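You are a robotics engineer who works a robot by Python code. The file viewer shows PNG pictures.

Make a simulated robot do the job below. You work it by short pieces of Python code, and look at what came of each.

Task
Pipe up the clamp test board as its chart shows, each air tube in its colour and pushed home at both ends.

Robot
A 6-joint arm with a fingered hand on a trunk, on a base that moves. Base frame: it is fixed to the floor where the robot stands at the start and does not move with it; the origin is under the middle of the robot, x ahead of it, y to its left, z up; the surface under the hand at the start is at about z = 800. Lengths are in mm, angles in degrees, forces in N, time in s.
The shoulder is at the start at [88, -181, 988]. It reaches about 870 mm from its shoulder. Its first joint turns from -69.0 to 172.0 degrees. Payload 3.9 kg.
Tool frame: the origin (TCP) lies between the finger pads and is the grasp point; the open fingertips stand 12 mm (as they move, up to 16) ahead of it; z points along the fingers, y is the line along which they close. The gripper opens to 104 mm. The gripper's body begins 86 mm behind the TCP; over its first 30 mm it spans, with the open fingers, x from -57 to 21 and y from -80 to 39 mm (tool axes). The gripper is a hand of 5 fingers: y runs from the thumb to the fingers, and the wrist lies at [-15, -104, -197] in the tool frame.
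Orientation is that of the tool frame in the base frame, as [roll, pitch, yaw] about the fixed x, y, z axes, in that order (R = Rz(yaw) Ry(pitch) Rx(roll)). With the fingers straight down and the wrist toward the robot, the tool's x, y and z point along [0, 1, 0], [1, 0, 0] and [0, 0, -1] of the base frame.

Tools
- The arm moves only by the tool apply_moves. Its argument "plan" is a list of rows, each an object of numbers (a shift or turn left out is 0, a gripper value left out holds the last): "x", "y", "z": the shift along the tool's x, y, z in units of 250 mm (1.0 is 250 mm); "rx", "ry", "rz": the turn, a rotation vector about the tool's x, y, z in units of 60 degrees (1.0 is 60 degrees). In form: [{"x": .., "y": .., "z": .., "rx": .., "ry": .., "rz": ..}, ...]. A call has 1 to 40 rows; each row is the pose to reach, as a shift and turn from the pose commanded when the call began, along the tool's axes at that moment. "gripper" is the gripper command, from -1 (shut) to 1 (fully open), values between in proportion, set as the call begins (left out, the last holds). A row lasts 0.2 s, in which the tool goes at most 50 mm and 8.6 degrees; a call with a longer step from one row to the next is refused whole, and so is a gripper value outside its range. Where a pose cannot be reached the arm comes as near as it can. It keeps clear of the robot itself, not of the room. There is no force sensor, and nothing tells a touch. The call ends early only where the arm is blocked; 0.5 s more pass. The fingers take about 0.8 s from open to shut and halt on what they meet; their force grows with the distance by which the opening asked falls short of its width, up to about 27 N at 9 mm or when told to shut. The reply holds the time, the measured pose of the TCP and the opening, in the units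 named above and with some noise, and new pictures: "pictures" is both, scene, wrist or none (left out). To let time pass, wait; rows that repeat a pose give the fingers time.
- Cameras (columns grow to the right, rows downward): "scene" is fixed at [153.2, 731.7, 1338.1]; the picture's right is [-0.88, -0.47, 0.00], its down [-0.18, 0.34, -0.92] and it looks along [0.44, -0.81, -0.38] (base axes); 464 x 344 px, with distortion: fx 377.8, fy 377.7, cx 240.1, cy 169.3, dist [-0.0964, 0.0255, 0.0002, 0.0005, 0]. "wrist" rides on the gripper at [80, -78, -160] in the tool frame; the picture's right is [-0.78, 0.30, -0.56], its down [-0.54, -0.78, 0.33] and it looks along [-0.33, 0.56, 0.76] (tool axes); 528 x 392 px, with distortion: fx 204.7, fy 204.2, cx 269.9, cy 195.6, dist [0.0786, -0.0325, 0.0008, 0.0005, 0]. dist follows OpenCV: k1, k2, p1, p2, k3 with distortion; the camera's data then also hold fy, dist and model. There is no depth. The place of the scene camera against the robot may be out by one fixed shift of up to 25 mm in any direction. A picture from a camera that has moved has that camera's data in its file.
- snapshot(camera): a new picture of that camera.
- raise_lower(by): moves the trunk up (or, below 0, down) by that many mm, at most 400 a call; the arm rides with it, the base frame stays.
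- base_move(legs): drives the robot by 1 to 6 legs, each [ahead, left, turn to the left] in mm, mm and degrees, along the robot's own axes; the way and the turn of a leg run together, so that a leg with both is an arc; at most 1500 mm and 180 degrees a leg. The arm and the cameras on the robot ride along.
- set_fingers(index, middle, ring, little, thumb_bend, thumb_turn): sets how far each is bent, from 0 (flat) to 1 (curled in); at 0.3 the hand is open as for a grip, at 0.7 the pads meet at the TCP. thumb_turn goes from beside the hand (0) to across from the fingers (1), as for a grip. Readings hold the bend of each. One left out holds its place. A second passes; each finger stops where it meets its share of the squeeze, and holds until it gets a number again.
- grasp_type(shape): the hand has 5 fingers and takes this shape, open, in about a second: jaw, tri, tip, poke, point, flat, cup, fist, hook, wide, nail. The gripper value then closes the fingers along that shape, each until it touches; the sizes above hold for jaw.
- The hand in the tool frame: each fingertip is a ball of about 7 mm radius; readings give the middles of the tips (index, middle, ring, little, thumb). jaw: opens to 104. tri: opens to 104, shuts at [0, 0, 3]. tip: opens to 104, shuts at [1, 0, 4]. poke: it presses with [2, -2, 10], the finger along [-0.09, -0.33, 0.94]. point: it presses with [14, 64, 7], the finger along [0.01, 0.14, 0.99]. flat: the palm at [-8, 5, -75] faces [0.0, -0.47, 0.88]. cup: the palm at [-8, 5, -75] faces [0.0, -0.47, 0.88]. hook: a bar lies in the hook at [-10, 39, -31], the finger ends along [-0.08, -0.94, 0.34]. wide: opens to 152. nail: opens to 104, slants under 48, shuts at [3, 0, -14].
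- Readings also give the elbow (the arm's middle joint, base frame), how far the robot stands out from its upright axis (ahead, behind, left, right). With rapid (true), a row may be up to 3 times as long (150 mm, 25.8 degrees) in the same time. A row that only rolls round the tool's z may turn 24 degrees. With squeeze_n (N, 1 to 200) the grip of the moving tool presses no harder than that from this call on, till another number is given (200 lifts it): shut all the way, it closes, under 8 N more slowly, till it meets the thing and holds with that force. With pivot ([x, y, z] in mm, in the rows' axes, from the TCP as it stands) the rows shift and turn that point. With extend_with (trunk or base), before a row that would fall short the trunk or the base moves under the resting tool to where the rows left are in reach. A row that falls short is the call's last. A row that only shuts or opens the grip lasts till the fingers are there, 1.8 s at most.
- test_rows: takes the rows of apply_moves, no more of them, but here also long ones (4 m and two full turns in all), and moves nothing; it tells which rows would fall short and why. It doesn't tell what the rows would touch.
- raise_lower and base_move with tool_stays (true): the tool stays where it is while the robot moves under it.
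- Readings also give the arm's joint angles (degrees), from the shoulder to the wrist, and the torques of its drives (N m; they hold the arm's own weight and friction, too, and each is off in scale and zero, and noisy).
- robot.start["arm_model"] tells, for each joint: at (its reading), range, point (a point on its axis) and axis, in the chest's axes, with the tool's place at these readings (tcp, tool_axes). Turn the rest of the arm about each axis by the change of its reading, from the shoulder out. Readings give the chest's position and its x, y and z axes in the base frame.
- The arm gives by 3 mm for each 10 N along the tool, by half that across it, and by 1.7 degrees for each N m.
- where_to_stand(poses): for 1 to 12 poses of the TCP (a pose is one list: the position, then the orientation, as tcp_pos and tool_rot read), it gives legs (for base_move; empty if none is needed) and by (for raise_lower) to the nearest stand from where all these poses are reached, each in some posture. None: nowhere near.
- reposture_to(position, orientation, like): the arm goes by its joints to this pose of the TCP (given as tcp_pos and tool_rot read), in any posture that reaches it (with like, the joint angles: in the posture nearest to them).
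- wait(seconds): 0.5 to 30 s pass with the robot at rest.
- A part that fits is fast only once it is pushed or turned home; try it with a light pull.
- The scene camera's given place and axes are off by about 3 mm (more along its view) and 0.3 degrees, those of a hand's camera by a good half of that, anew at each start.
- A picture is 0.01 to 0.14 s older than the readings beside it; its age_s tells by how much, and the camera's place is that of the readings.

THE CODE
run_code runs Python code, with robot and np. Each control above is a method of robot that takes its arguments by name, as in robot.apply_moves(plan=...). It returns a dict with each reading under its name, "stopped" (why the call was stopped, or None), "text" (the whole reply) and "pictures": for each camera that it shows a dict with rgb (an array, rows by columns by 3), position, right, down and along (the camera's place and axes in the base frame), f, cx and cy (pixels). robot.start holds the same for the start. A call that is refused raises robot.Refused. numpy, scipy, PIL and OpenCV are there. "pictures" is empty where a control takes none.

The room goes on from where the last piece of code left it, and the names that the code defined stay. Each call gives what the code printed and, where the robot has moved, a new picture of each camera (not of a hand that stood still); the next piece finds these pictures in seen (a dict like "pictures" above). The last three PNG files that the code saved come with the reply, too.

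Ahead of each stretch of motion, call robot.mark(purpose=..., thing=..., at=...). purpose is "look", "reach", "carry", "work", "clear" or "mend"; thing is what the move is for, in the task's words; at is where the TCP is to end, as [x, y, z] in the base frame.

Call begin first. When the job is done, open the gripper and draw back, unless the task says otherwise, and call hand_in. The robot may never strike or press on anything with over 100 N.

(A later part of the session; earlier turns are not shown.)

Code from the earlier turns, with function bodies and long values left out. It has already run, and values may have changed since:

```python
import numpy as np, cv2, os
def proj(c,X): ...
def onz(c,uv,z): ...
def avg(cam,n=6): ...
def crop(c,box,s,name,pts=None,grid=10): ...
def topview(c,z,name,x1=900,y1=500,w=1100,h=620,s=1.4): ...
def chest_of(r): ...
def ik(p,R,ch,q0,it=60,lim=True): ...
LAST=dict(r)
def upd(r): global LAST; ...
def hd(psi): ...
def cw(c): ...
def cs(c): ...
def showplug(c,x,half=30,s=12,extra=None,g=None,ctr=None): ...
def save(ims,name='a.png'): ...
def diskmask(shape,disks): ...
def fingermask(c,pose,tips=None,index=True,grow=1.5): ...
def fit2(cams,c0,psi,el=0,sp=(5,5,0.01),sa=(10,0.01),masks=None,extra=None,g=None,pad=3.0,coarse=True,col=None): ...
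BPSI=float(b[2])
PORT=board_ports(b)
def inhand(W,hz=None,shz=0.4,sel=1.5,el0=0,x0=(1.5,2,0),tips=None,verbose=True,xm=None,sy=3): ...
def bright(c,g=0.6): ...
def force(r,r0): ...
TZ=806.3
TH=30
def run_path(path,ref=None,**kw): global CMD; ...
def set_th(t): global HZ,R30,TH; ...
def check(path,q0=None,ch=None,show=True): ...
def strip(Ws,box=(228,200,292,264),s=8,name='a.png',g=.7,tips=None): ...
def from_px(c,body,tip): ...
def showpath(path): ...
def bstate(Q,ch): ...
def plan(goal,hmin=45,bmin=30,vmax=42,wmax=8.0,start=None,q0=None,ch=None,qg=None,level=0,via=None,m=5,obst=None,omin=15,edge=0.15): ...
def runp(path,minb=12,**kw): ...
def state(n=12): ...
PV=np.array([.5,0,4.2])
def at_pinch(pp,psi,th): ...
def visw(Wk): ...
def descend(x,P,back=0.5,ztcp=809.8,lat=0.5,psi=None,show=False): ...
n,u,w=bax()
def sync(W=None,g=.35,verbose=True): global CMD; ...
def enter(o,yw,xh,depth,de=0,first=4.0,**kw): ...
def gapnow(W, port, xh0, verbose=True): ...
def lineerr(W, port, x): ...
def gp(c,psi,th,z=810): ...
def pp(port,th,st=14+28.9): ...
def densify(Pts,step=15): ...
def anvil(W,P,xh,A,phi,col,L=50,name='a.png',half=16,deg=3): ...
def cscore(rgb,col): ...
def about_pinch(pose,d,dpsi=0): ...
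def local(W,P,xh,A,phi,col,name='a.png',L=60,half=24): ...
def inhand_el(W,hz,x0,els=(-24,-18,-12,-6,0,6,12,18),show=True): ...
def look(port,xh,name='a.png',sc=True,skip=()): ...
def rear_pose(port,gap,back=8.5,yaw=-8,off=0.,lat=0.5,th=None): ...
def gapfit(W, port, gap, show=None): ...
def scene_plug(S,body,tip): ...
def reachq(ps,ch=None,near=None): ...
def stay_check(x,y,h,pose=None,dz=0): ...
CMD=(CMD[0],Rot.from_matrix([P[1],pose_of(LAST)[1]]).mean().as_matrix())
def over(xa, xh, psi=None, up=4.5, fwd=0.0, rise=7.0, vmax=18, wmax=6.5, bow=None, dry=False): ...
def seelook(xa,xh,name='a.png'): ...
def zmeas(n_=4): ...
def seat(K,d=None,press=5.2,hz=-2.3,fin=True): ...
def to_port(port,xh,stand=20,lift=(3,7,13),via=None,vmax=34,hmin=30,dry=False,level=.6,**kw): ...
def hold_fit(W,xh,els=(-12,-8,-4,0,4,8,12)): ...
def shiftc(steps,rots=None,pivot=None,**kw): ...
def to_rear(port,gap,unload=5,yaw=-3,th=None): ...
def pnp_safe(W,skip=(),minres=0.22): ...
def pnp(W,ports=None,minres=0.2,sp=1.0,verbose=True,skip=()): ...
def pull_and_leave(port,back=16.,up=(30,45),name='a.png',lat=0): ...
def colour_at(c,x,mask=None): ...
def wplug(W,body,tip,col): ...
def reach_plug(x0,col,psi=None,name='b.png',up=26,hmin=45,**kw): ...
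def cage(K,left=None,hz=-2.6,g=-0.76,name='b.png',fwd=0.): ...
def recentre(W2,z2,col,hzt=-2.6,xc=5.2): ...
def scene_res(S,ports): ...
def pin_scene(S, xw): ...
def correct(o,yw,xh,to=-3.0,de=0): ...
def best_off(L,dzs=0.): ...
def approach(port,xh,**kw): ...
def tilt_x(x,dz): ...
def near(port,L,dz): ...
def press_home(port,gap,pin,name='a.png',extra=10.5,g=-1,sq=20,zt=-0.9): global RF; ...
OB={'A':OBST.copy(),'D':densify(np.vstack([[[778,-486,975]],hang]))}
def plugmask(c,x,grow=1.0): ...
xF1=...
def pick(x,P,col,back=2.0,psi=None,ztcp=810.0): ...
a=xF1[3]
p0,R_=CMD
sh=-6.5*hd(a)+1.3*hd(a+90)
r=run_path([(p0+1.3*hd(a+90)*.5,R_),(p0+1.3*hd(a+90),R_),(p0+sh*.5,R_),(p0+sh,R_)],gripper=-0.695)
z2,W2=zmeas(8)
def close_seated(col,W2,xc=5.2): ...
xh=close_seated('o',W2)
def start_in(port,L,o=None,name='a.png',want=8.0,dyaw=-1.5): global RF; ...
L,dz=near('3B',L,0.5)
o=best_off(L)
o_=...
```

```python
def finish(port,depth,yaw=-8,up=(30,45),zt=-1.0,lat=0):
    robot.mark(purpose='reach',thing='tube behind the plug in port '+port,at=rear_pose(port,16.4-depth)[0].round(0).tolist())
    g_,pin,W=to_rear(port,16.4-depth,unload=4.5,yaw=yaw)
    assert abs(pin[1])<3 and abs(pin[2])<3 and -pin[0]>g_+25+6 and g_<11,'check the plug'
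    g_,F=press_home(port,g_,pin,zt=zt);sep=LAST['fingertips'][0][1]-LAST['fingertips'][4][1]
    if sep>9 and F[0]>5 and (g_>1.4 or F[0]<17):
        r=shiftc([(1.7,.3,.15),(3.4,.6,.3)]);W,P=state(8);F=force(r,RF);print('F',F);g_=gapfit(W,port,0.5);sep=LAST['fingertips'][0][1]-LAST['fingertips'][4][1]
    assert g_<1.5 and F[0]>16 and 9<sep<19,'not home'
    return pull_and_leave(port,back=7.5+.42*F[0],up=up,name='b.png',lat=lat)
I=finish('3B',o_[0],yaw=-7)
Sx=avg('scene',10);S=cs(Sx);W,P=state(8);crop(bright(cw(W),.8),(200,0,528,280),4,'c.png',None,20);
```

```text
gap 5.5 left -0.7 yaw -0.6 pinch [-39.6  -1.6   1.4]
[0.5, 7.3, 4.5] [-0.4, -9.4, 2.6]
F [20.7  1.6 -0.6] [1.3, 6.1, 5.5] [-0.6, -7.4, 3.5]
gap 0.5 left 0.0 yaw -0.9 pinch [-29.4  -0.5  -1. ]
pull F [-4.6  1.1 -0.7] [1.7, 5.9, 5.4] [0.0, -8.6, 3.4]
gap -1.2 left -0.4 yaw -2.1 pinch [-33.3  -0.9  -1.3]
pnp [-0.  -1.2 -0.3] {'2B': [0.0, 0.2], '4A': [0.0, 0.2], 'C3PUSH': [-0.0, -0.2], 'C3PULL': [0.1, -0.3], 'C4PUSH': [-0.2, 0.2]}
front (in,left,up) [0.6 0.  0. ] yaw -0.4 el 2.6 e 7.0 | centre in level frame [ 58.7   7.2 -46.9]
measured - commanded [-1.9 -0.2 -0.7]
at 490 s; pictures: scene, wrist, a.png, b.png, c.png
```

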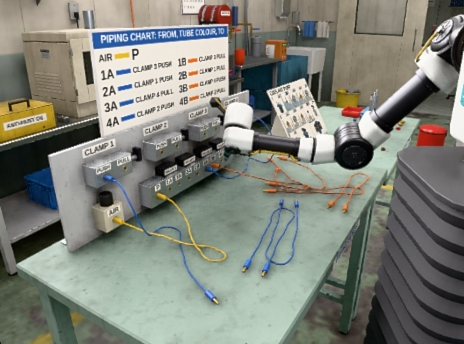

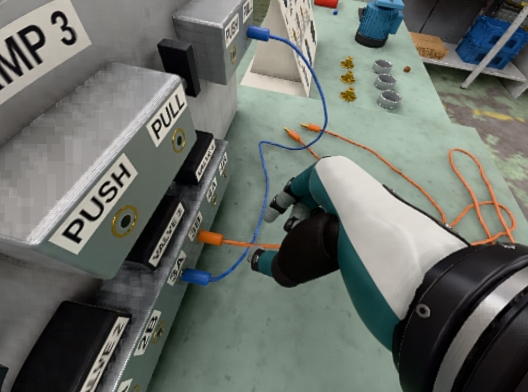

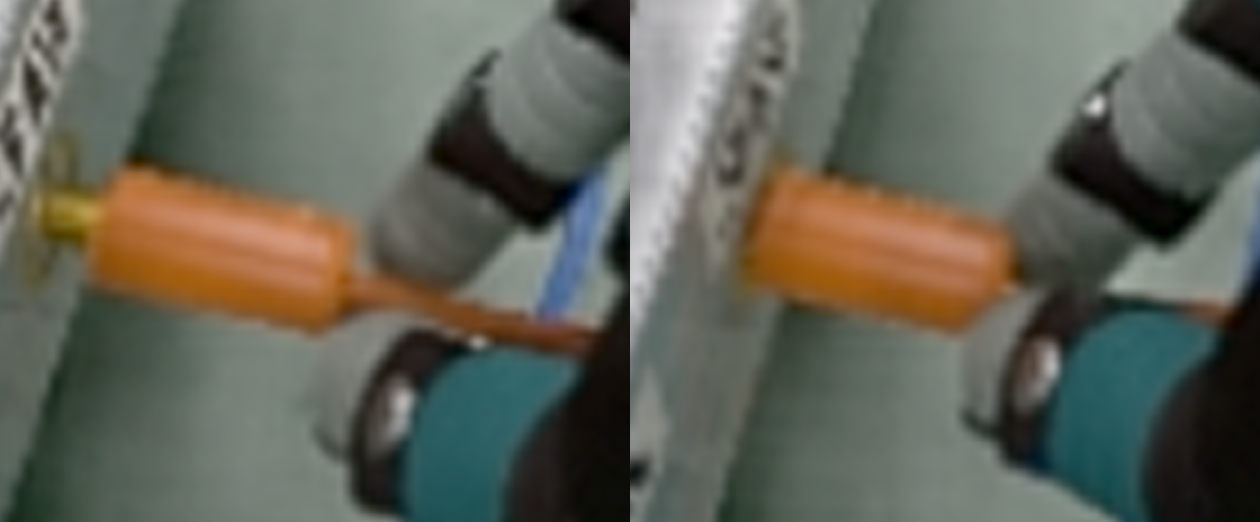

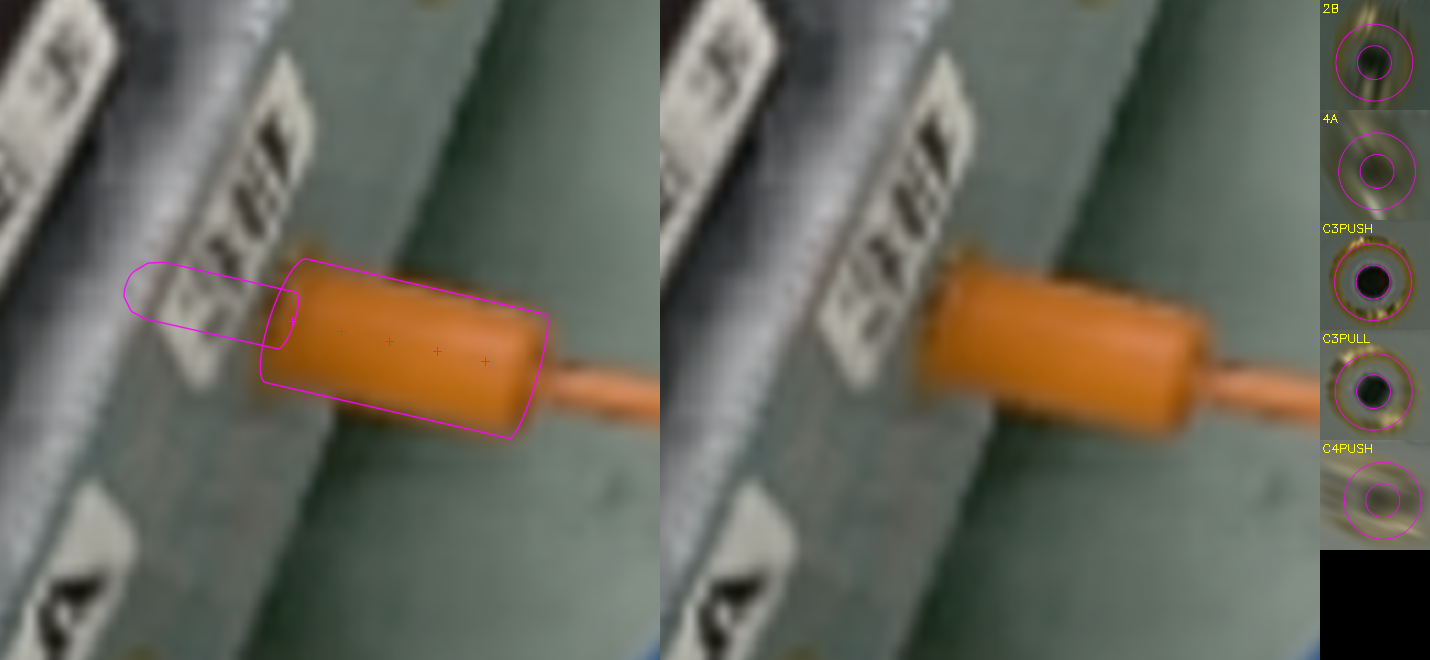

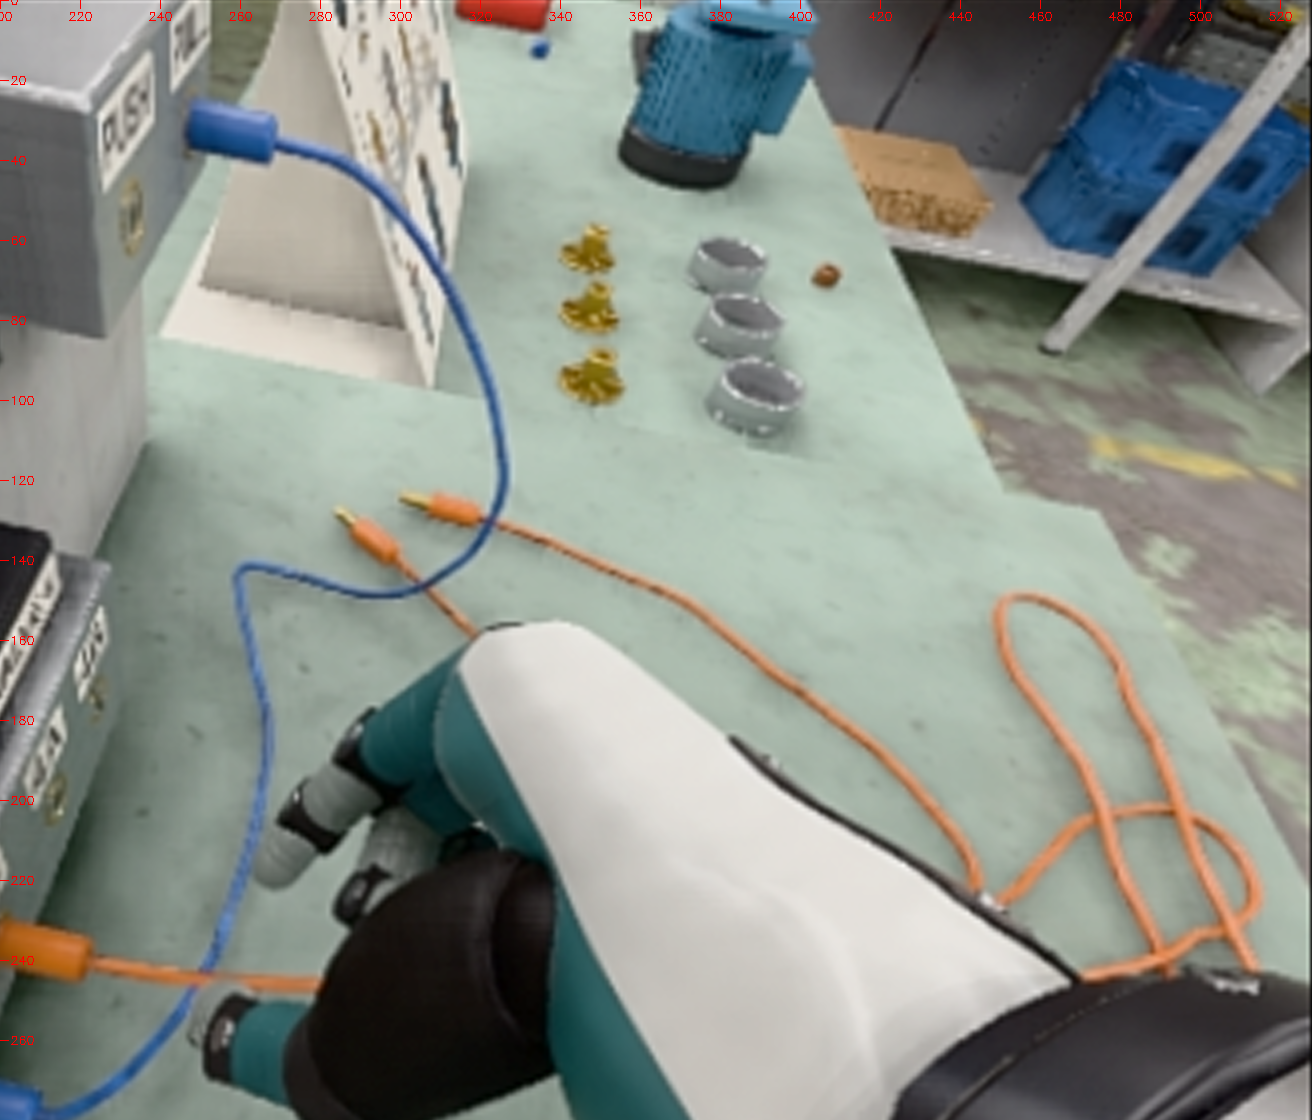

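```python
S=cs(avg('scene',24));crop(bright(S,.85),(205,140,385,220),8.5,'a.png',None,10);topview(bright(S,.85),803,'b.png',x1=800,y1=-150,w=520,h=520,s=2.2);
```

```text
at 490 s; pictures: a.png, b.png
```

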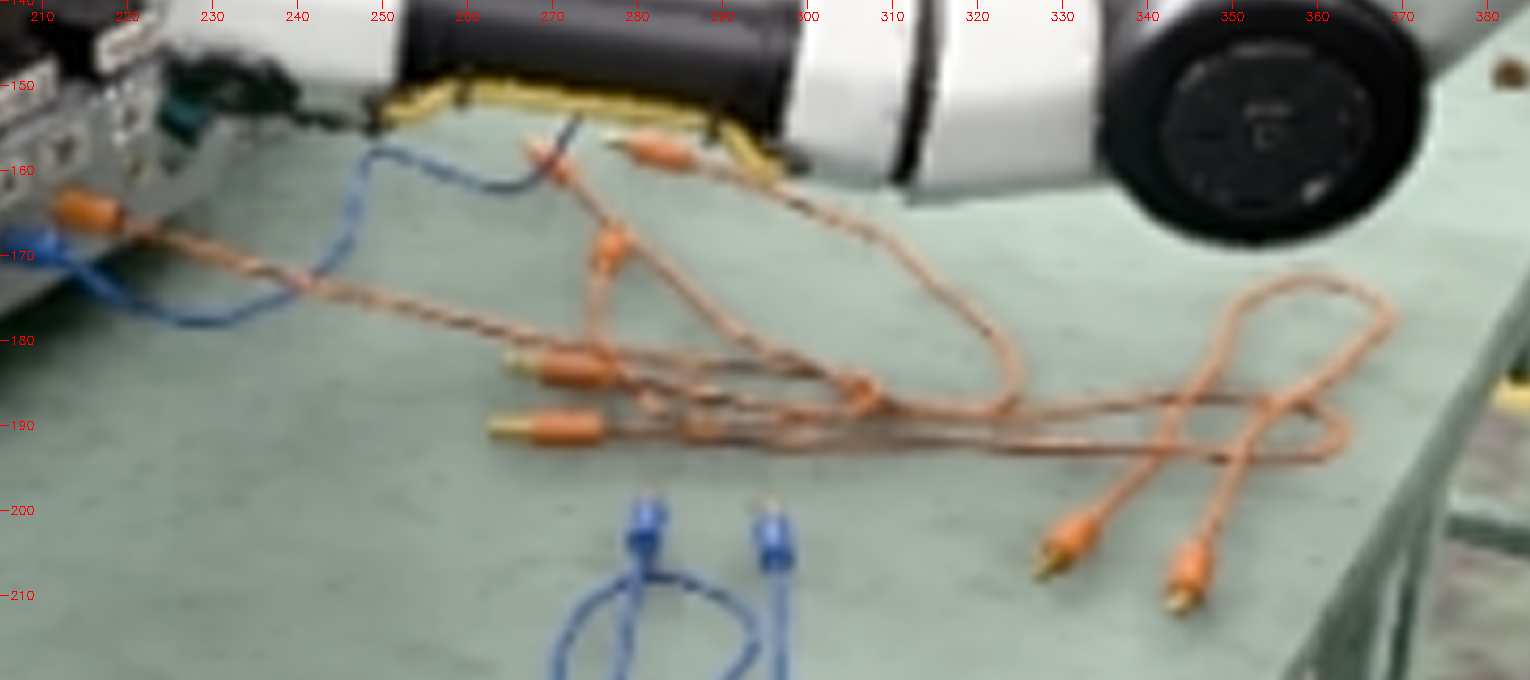

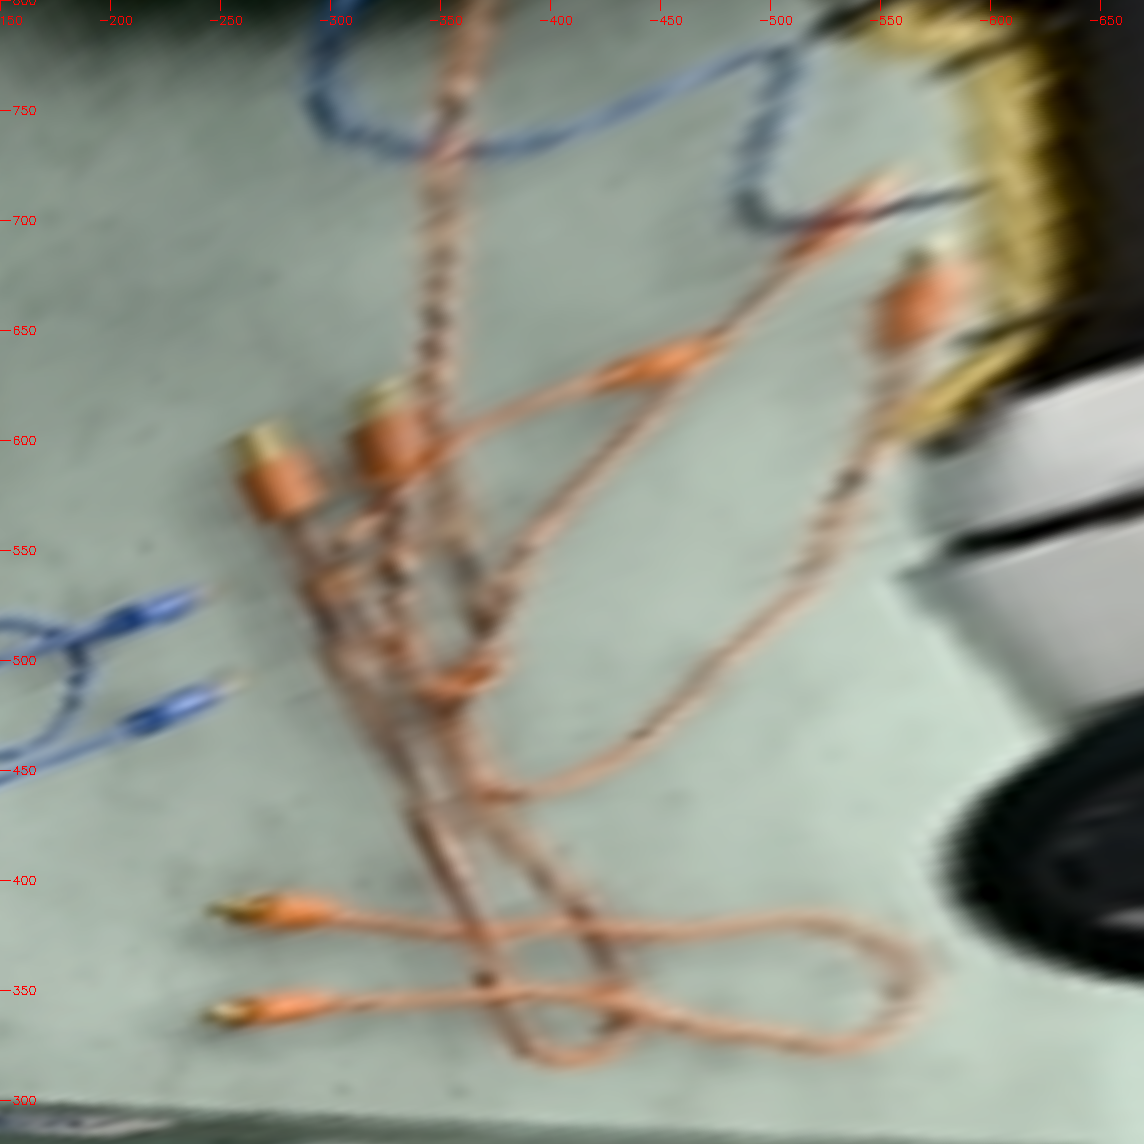

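```python
a,ps=from_px(S,(276.6,169.3),(277.2,164.5));print(a,ps);xF1=np.r_[a,-68,0]
for th in (25,30):
    for h in (-45,-52,-58):print(th,h,reachq(gp(xF1,h,th)),reachq(gp(xF1,h,th,845)))
print(reachq(gp((656,-560),-10,28,822)),reachq(pp('C4PUSH',28,60)),reachq(at_pinch(PORT['C4PUSH']-22*n,BPSI-8,28)))
OB['F']=densify([(765,-266,855),(720,-272,848),(660,-295,825)]);OBST=np.vstack(list(OB.values()))
```

```text
[ 632.2 -440.9  806.3] -69.41123807051181
25 -45 ([26.0, 29.0, 0.0, 49.0, -13.0, -98.0, 154.0], 'mg 17 sv 58 board 77') ([24.0, 31.0, 0.0, 58.0, -11.0, -105.0, 152.0], 'mg 10 sv 66 board 78')
25 -52 ([32.0, 28.0, 0.0, 40.0, -13.0, -99.0, 159.0], 'mg 13 sv 46 board 70') ([29.0, 30.0, 0.0, 50.0, -11.0, -106.0, 156.0], 'mg 9 sv 57 board 72')
25 -58 ([38.0, 28.0, 0.0, 30.0, -13.0, -97.0, 163.0], 'mg 9 sv 31 board 65') ([34.0, 30.0, 0.0, 42.0, -11.0, -106.0, 161.0], 'mg 9 sv 47 board 67')
30 -45 ([24.0, 28.0, 0.0, 51.0, -16.0, -97.0, 158.0], 'mg 14 sv 63 board 88') ([22.0, 30.0, 0.0, 59.0, -15.0, -103.0, 156.0], 'mg 12 sv 70 board 89')
30 -52 ([30.0, 27.0, 0.0, 43.0, -16.0, -98.0, 163.0], 'mg 9 sv 51 board 80') ([27.0, 29.0, 0.0, 52.0, -15.0, -105.0, 160.0], 'mg 10 sv 61 board 82')
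30 -58 ([36.0, 27.0, 0.0, 33.0, -17.0, -97.0, 167.0], 'mg 5 sv 36 board 74') ([32.0, 28.0, 0.0, 44.0, -15.0, -105.0, 164.0], 'mg 8 sv 51 board 75')
([1.0, 47.0, 0.0, 63.0, 2.0, -68.0, 135.0], 'mg 37 sv 68 board 99') ([21.0, 42.0, 0.0, 80.0, -5.0, -93.0, 117.0], 'mg 22 sv 71 board 52') ([37.0, 35.0, 0.0, 59.0, -16.0, -89.0, 117.0], 'mg 26 sv 69 board 11')
at 490 s; pictures: none, as the robot has not moved
```

```python
set_th(28);THING='free plug of the orange air tube from 3B'
g=gp(xF1,-52,28,842);robot.mark(purpose='reach',thing=THING,at=gp(xF1,-52,28,810)[0].round(0).tolist())
path=plan(g,hmin=55,bmin=25,omin=18);showpath(path);r=runp(path,minb=8,gripper=-0.45)
W,P=state(10);sync(W);crop(bright(cw(W),.8),(150,110,390,330),5,'a.png',None,10);
```

```text
[ 715. -280.  897.] [-14.  30.   0.]
[ 701. -313.  890.] [-21.  29.   0.]
[ 687. -345.  882.] [-29.  29.  -0.]
[ 672. -378.  877.] [-37.  29.  -0.]
[ 655. -410.  868.] [-44.  29.  -0.]
[ 639. -431.  853.] [-50.  28.  -0.]
[ 631. -439.  842.] [-52.  28.   0.]
rows 7 ikerr 0.0 margin 10 sv 59 dq 5 board 62 table 46 q end [  28.   29.    0.   51.  -13. -105.  159.]
t 492.0 tcp [631.8, -438.4, 842.8] rot [-180.0, -28.0, -51.9] open 29.6 stopped None
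  q [26.9, 29.5, 0.0, 53.2, -12.9, -106.1, 159.0] base [24.7, -58.5, 28.0] trunk [-384.0, 73.0]
  bend [0.59, 0.93, 0.95, 0.96, 0.59, 1.0] tips [[-0.1, 20.7, 3.8], [-8.4, -3.3, -47.0], [-24.8, -6.3, -55.4], [-36.4, -7.1, -61.7], [-0.5, -23.5, 3.0]]
measured - commanded [-0.1  0.2  0. ]
at 492 s; pictures: scene, wrist, a.png
```

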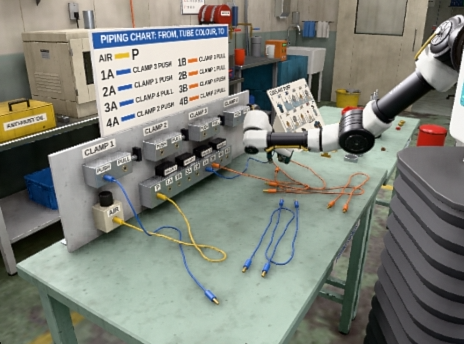

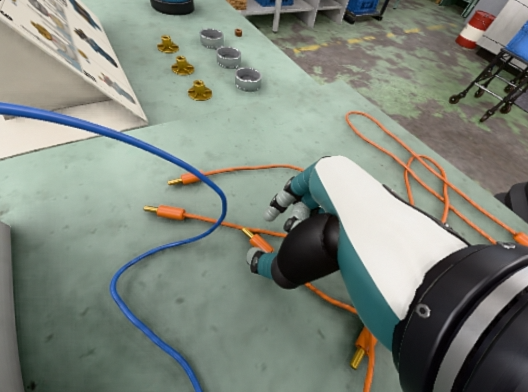

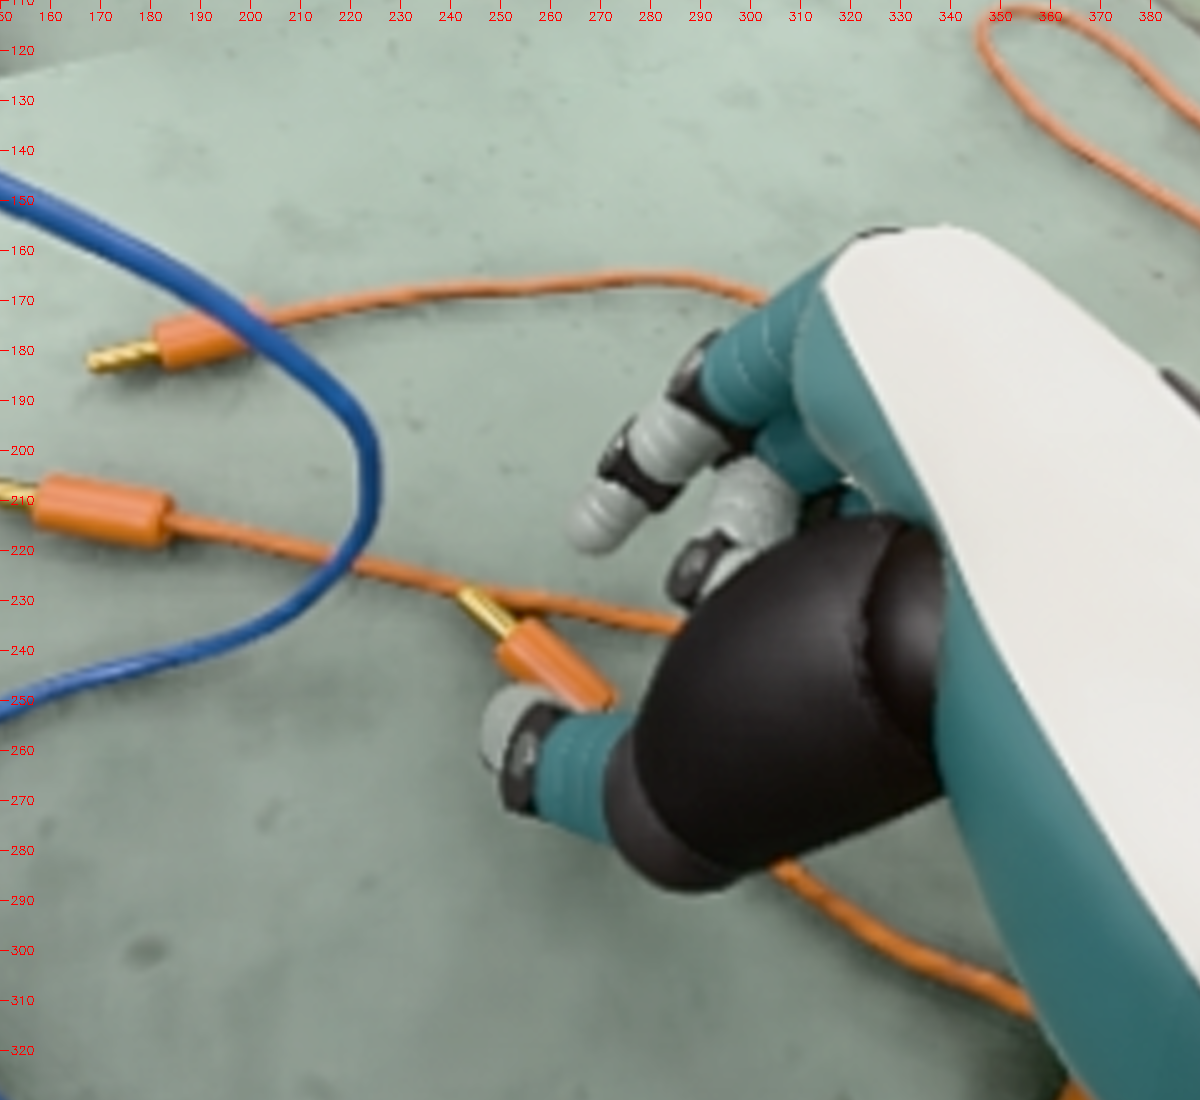

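```python
c=cw(W);tp=onz(c,[(225,224),(240,227),(262,231.5),(284,235.5)],802.2);print(tp[:,:2].round(1).tolist())
tm=diskmask((392,528),[(np.array([u_,224+(u_-225)*.197]),3.2) for u_ in np.arange(225,290,1.5)])
a,ps=from_px(c,(261,242.5),(243,228.5));xF1,sd,e=fit2([c],[a[0],a[1],TZ],ps,masks=[fingermask(c,P)|tm],coarse=False);print('F1',xF1,e)
xG1=wplug(W,(170,212),(146,208),'o')
a,ps=from_px(c,(192,177.5),(168,182.5));bm=cscore(c['rgb'],'b')>8;bm=cv2.dilate(bm.astype(np.uint8),np.ones((3,3)))>0
xG2,sd,e=fit2([c],[a[0],a[1],TZ],ps,masks=[bm],coarse=False);print('G2',xG2,e)
save([showplug(bright(c,.8),xF1,30,8),showplug(bright(c,.8),xG2,30,8)],'a.png')
dT=(tp[0]-tp[-1])/np.linalg.norm(tp[0]-tp[-1]);nT=np.array([-dT[1],dT[0],0]);print('tube heading',np.degrees(np.arctan2(dT[1],dT[0])))
for s_ in (-2,-12,-22,-30):
    for half in (14,19):
        ix=xF1[:3]+s_*hd(xF1[3])+half*hd(-54-90);print(s_,half,'index from tube %.1f'%((ix-tp[1])@nT))
```

```text
[[650.6, -481.8], [638.0, -469.9], [619.4, -452.3], [600.4, -435.2]]
F1 [ 630.4 -438.7  806.3  -78.8    0. ] 11.163137689170025
plug [ 693.9 -522.6  -42. ] sd [0.1 0.1 0.3] e 6.7 colour o 
G2 [ 655.3 -557.8  806.3   -8.9   -0. ] 7.270476023182073
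tube heading -42.89813677139435
-2 14 index from tube 5.1
-2 19 index from tube 0.2
-12 14 index from tube 11.0
-12 19 index from tube 6.1
-22 14 index from tube 16.8
-22 19 index from tube 11.9
-30 14 index from tube 21.5
-30 19 index from tube 16.6
at 492 s; pictures: a.png
```

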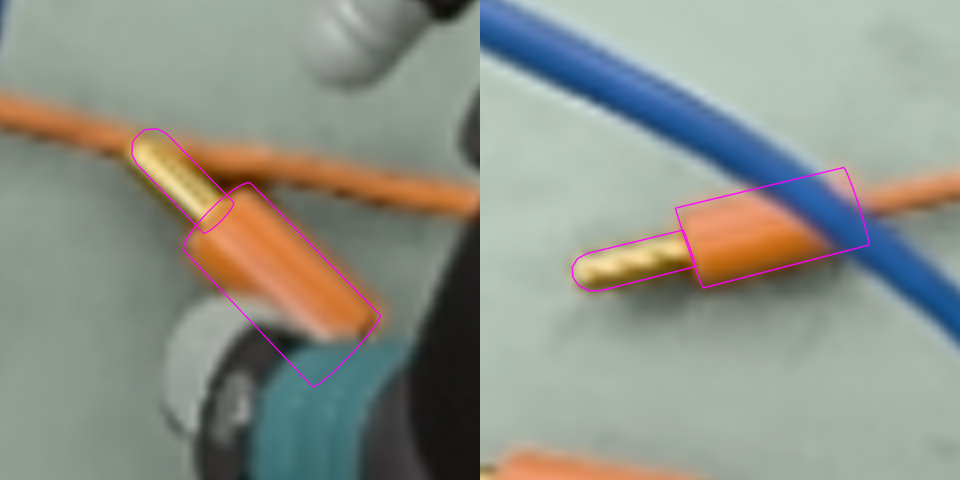

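```python
W,P=state();S=avg('scene',24)
crop(bright(cw(W),.8),(0,0,528,392),2,'a.png',None,20)
crop(cs(S),(0,0,464,344),2.4,'b.png',None,20)
topview(cw(W),802,'c.png',x1=800,y1=-250,w=420,h=380,s=2.6)
print(LAST['tcp_pos'],P[0],CMD[0])
```

```text
[631.8, -438.4, 842.8] [ 629.4 -439.1  842.2] [ 630.7 -438.9  842.5]
at 492 s; pictures: a.png, b.png, c.png
```

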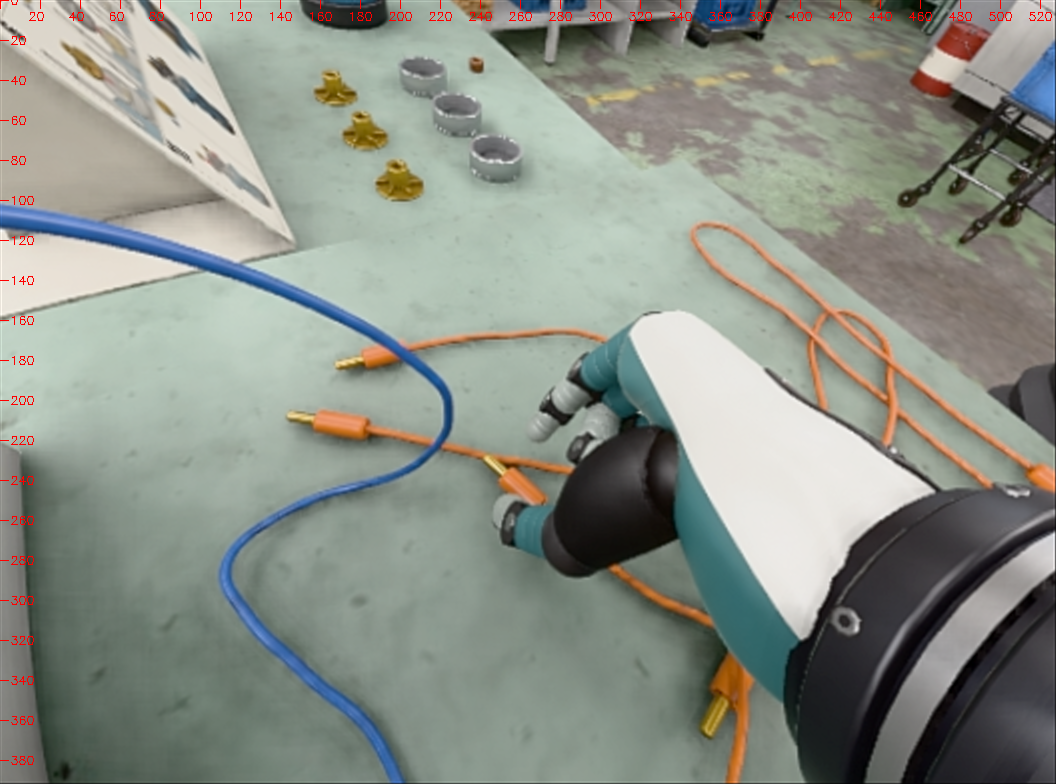

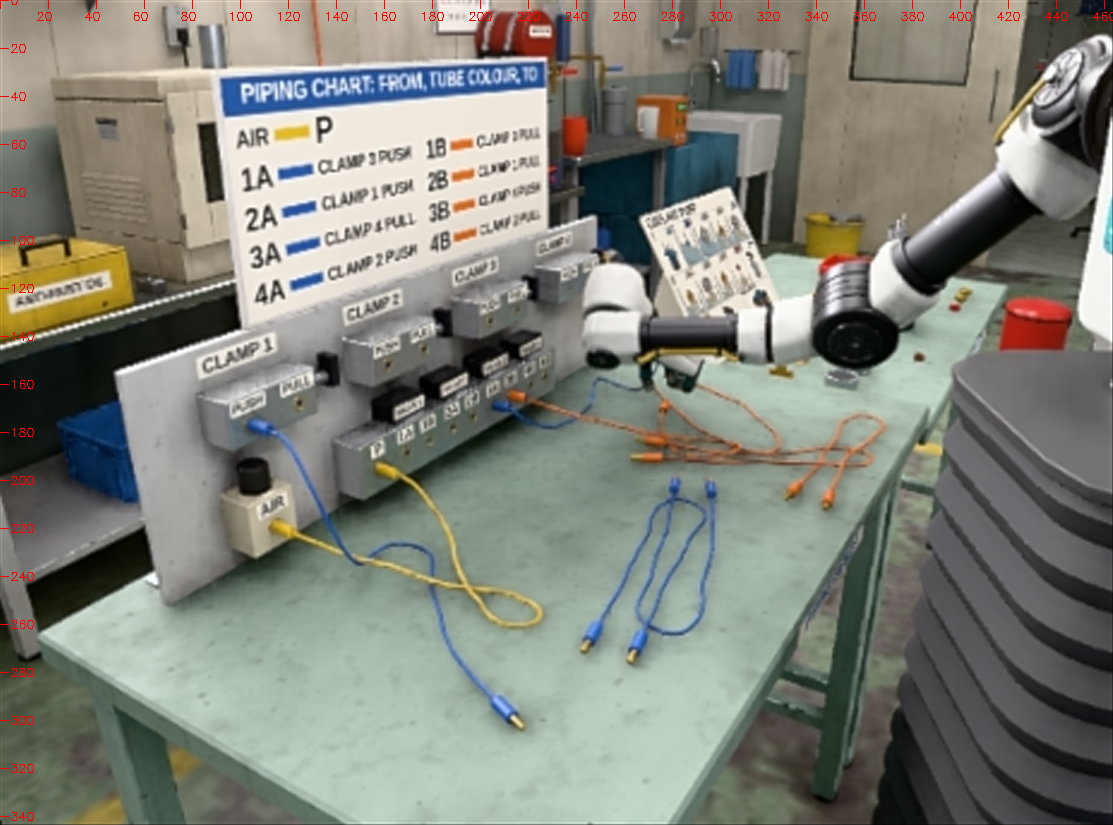

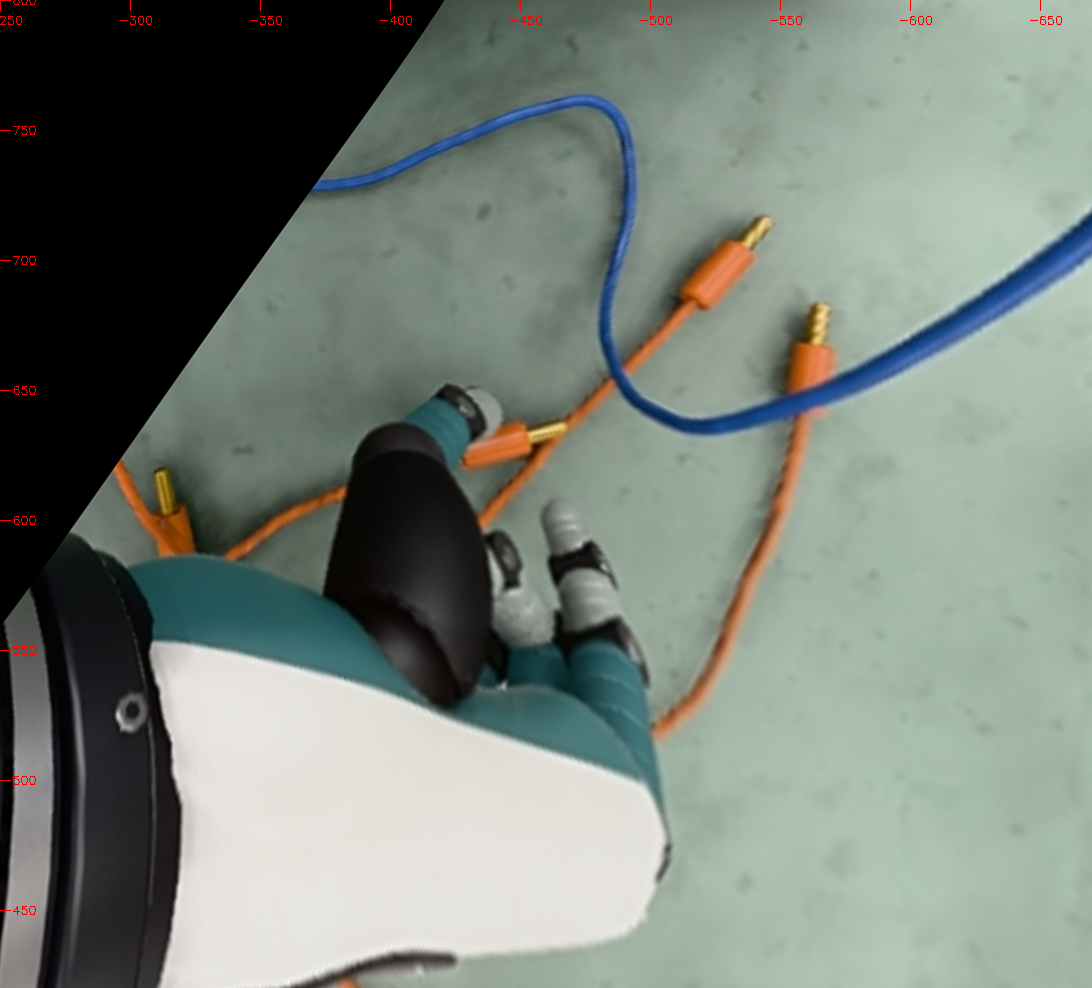

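```python
W,P=state();c=cw(W);m=fingermask(c,P)
x,sd,e=fit2([c],[xF1[0],xF1[1],TZ],xF1[3],masks=[m]);print(x,sd,e,colour_at(c,x))
assert np.linalg.norm(x[:2]-xF1[:2])<3
xF1=x
robot.mark(purpose='reach',thing=THING,at=gp(x,-52,TH,810)[0].round(0).tolist())
r=descend(x,P,back=21,ztcp=810.2,psi=-52,lat=0.8)
p0,R=CMD
r=run_path([(p0+s*hd(x[3]),R) for s in (6,13,19)])
W1,P1=state(8)
x1,sd,e=fit2([cw(W1)],[x[0],x[1],TZ],x[3],masks=[fingermask(cw(W1),P1)]);print(x1,sd,e,r['tcp_pos'],P1[0],r['fingertips'][0],r['fingertips'][4])
save([showplug(bright(cw(W1),.8),x1,45,9)],'a.png')
```

```text
[ 630.5 -438.7  806.3  -79.6    0. ] [0.1 0.1 0.  0.4 0. ] 17.076316023853206 o
[ 630.  -439.8  806.3  -76.9    0. ] [0.1 0.1 0.  0.3 0. ] 13.409311272383595 [629.3, -433.5, 812.7] [ 629.1 -434.8  812.6] [-0.1, 20.7, 3.8] [0.1, -23.1, 2.7]
at 494 s; pictures: scene, wrist, a.png
```

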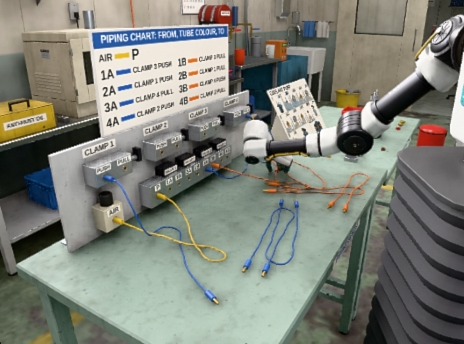

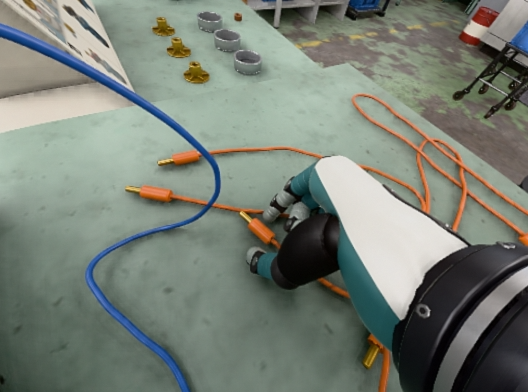

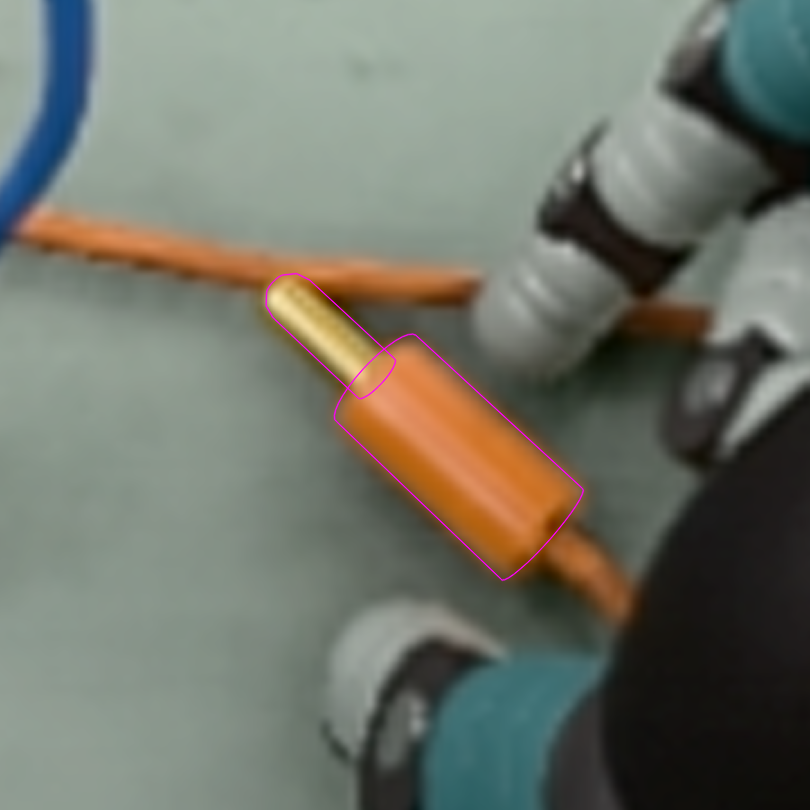

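```python
r=upd(robot.apply_moves(plan=[dict(x=0)]*6,gripper=-1,squeeze_n=8))
W,P=state(8);xh,ct,m=inhand(W,hz=float(np.clip(806.35-(P[0][2]+r['tcp_pos'][2])/2,-6.3,-5.5)),x0=(5.5,2.5,-10));print('visw %.1f'%visw(W)[3],'z',r['tcp_pos'][2],P[0][2],r['fingertips'][0],r['fingertips'][4],colour_at(ct,xh,m))
save([showplug(bright(ct,.8),xh,36,10)],'c.png')
```

```text
in hand [  5.    2.4  -5.5 -13.4  -0.1] tip [33.1 -4.3 -5.6] e 6.8
visw 6.9 z 812.2 810.9638801834114 [2.5, 8.9, 4.8] [2.0, -12.7, 3.1] o
at 496 s; pictures: scene, wrist, c.png
```

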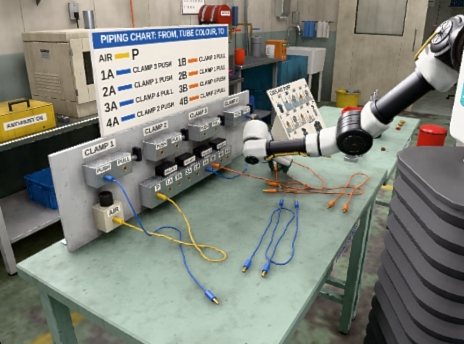

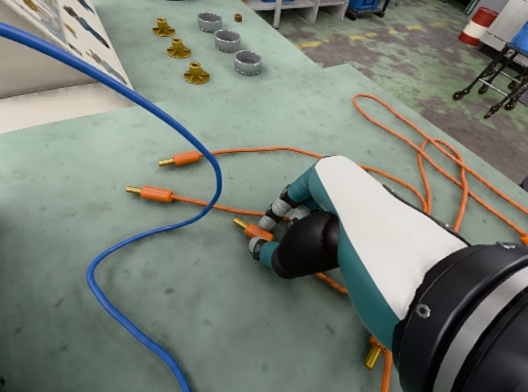

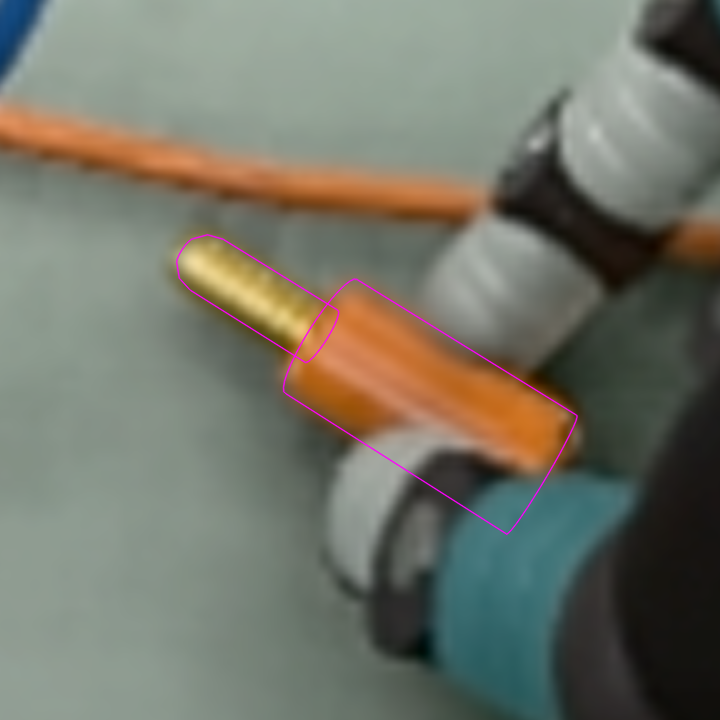

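```python
print({k:v.round(0).tolist() for k,v in PORT.items()})
c=cw(W)
xG2=wplug(W,(187,157.5),(161,162.5),'o');xG1=wplug(W,(156,193),(127,188.5),'o')
def oclr(path,ob=None):
    o,q=check(path,show=False);qs=[];qq=LAST['joint angles'];ch=chest_of(LAST)
    for p,R in path:
        qq,e=ik(p,R,ch,qq);qs.append(qq)
    P_,R_,b,h,sv,C,rad=bstate(np.array(qs),ch);ob=OBST if ob is None else ob
    return (np.linalg.norm(C[:,:,None]-ob[None,None],axis=3)-rad[None,:,None]).min((1,2))
xq=xh.copy();xq[3]=-8
for bw in (0,-25,-45):
    path=over(xG2,xq,psi=xG2[3]-10,bow=(bw,0,0),dry=True);print(bw,oclr(path).round(0))
print(OB['D'][::4].round(0))
```

```text
{'P': [804.0, 4.0, 855.0], 'AIR': [811.0, 163.0, 855.0], '1A': [802.0, -45.0, 855.0], '1B': [800.0, -87.0, 855.0], 'C1PUSH': [812.0, 175.0, 975.0], 'C1PULL': [809.0, 111.0, 975.0], '2A': [798.0, -135.0, 855.0], '2B': [796.0, -177.0, 855.0], 'C2PUSH': [803.0, -24.0, 975.0], 'C2PULL': [800.0, -88.0, 975.0], '3A': [794.0, -225.0, 855.0], '3B': [792.0, -266.0, 855.0], 'C3PUSH': [794.0, -224.0, 975.0], 'C3PULL': [791.0, -287.0, 975.0], '4A': [790.0, -314.0, 855.0], '4B': [788.0, -356.0, 855.0], 'C4PUSH': [785.0, -423.0, 975.0], 'C4PULL': [782.0, -487.0, 975.0]}
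plug [ 654.2 -556.5   -8.7] sd [0.1 0.1 0.3] e 9.7 colour o 
plug [ 696. -524.  -42.] sd [0.1 0.1 0.2] e 7.7 colour o 
rows 13 ikerr 0.0 margin 11 sv 52 dq 6 board 78 table 17 q end [ -1.  48.   0.  67.   4. -70. 136.]
0 [64. 63. 62. 61. 53. 39. 26. 16. 11.  7. 14. 17. 21.]
rows 13 ikerr 0.0 margin 11 sv 52 dq 8 board 78 table 17 q end [ -1.  48.   0.  67.   4. -70. 136.]
-25 [64. 63. 62. 61. 55. 48. 43. 36. 29. 24. 23. 21. 21.]
rows 15 ikerr 0.0 margin 11 sv 52 dq 9 board 78 table 17 q end [ -1.  48.   0.  67.   4. -70. 136.]
-45 [64. 63. 62. 61. 58. 56. 57. 56. 53. 46. 39. 32. 27. 22. 21.]
[[ 778. -486.  975.]
 [ 721. -486.  964.]
 [ 680. -486.  922.]
 [ 666. -486.  865.]]
at 496 s; pictures: none, as the robot has not moved
```

```python
robot.mark(purpose='carry',thing=THING,at=[650,-555,829])
r=over(xG2,xq,psi=xG2[3]-8,bow=(-28,0,0))
W,P=state(8);xh,ct,m=inhand(W,hz=xh[2],x0=(xh[0],xh[1],-8));print('visw %.1f'%visw(W)[3])
K=seelook(xG2,xh)
```

```text
rows 14 ikerr 0.0 margin 11 sv 52 dq 8 board 78 table 17 q end [ -3.  49.   0.  67.   4. -69. 136.]
t 499.5 tcp [650.0, -558.8, 829.6] rot [-179.6, -28.1, -9.0] open 7.1 stopped None
  q [-3.9, 50.1, 0.0, 69.2, 5.5, -69.3, 136.5] base [24.7, -58.5, 28.0] trunk [-384.0, 73.0]
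  bend [0.7, 0.98, 1.0, 1.0, 0.67, 1.0] tips [[2.1, 6.9, 2.9], [-7.9, -3.1, -55.6], [-24.6, -5.3, -62.4], [-36.1, -5.9, -68.0], [2.2, -11.2, 3.8]]
in hand [  6.2   7.3  -5.5 -34.7  -0.1] tip [30.  -9.1 -5.6] e 18.6
visw 2.8
visw 3.2 anvil [ 654.8 -558.8   -9.3] sd [0.2 0.2] held [ 656.3 -552.7  825.7] -43.3 | ahead 0.5 left 6.3 z 829.6 831.2098849090844 829.0667874875464
at 500 s; pictures: scene, wrist, a.png
```

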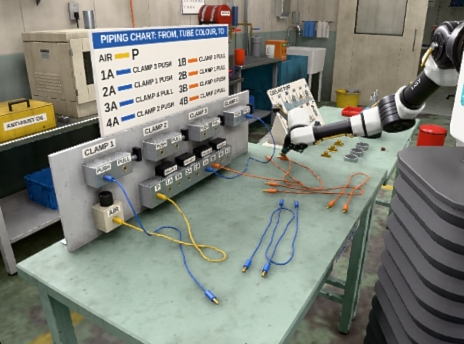

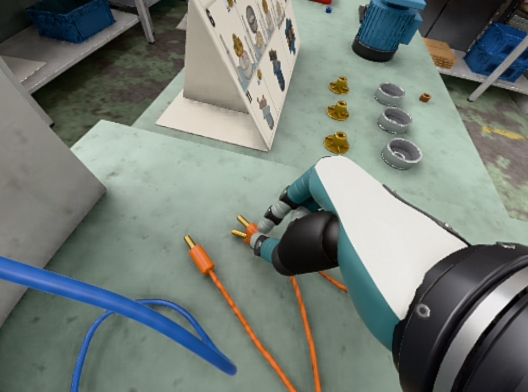

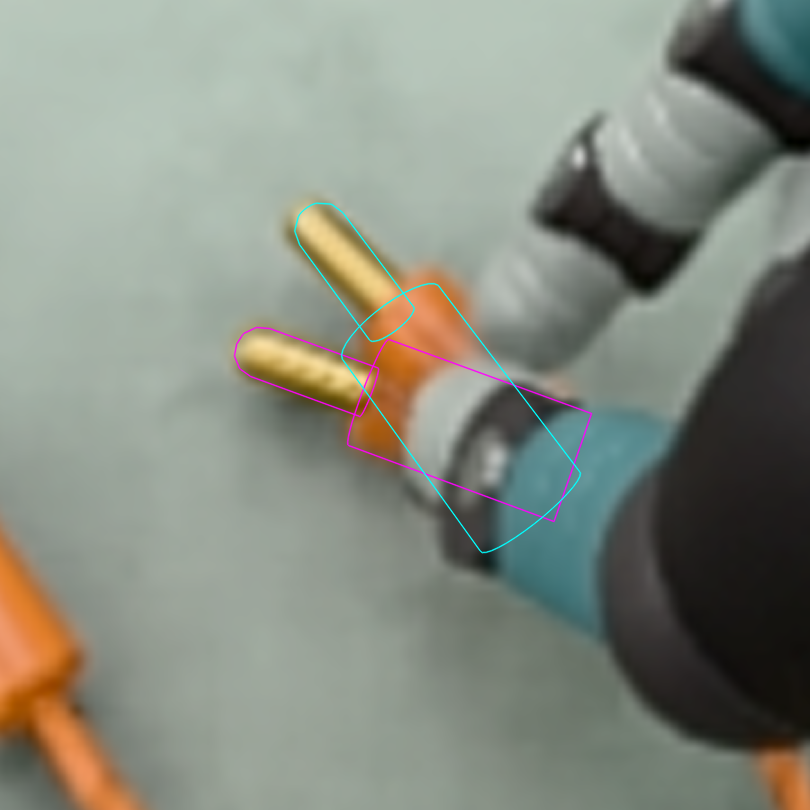

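```python
W,P=state(16);S=avg('scene',24)
print(LAST['fingertips'][0],LAST['fingertips'][4],P[0],LAST['tcp_pos'])
crop(bright(cw(W),.7),(215,190,335,310),8,'a.png',None,10)
uv=proj(cs(S),[[654,-557,815]])[0];print(uv)
crop(bright(cs(S),.8),(uv[0]-30,uv[1]-25,uv[0]+30,uv[1]+20),16,'b.png',None,10)
```

```text
[2.1, 6.9, 2.9] [2.2, -11.2, 3.8] [ 649.1 -559.   831.2] [650.0, -558.8, 829.6]
[283.4 156.2]
at 500 s; pictures: a.png, b.png
```

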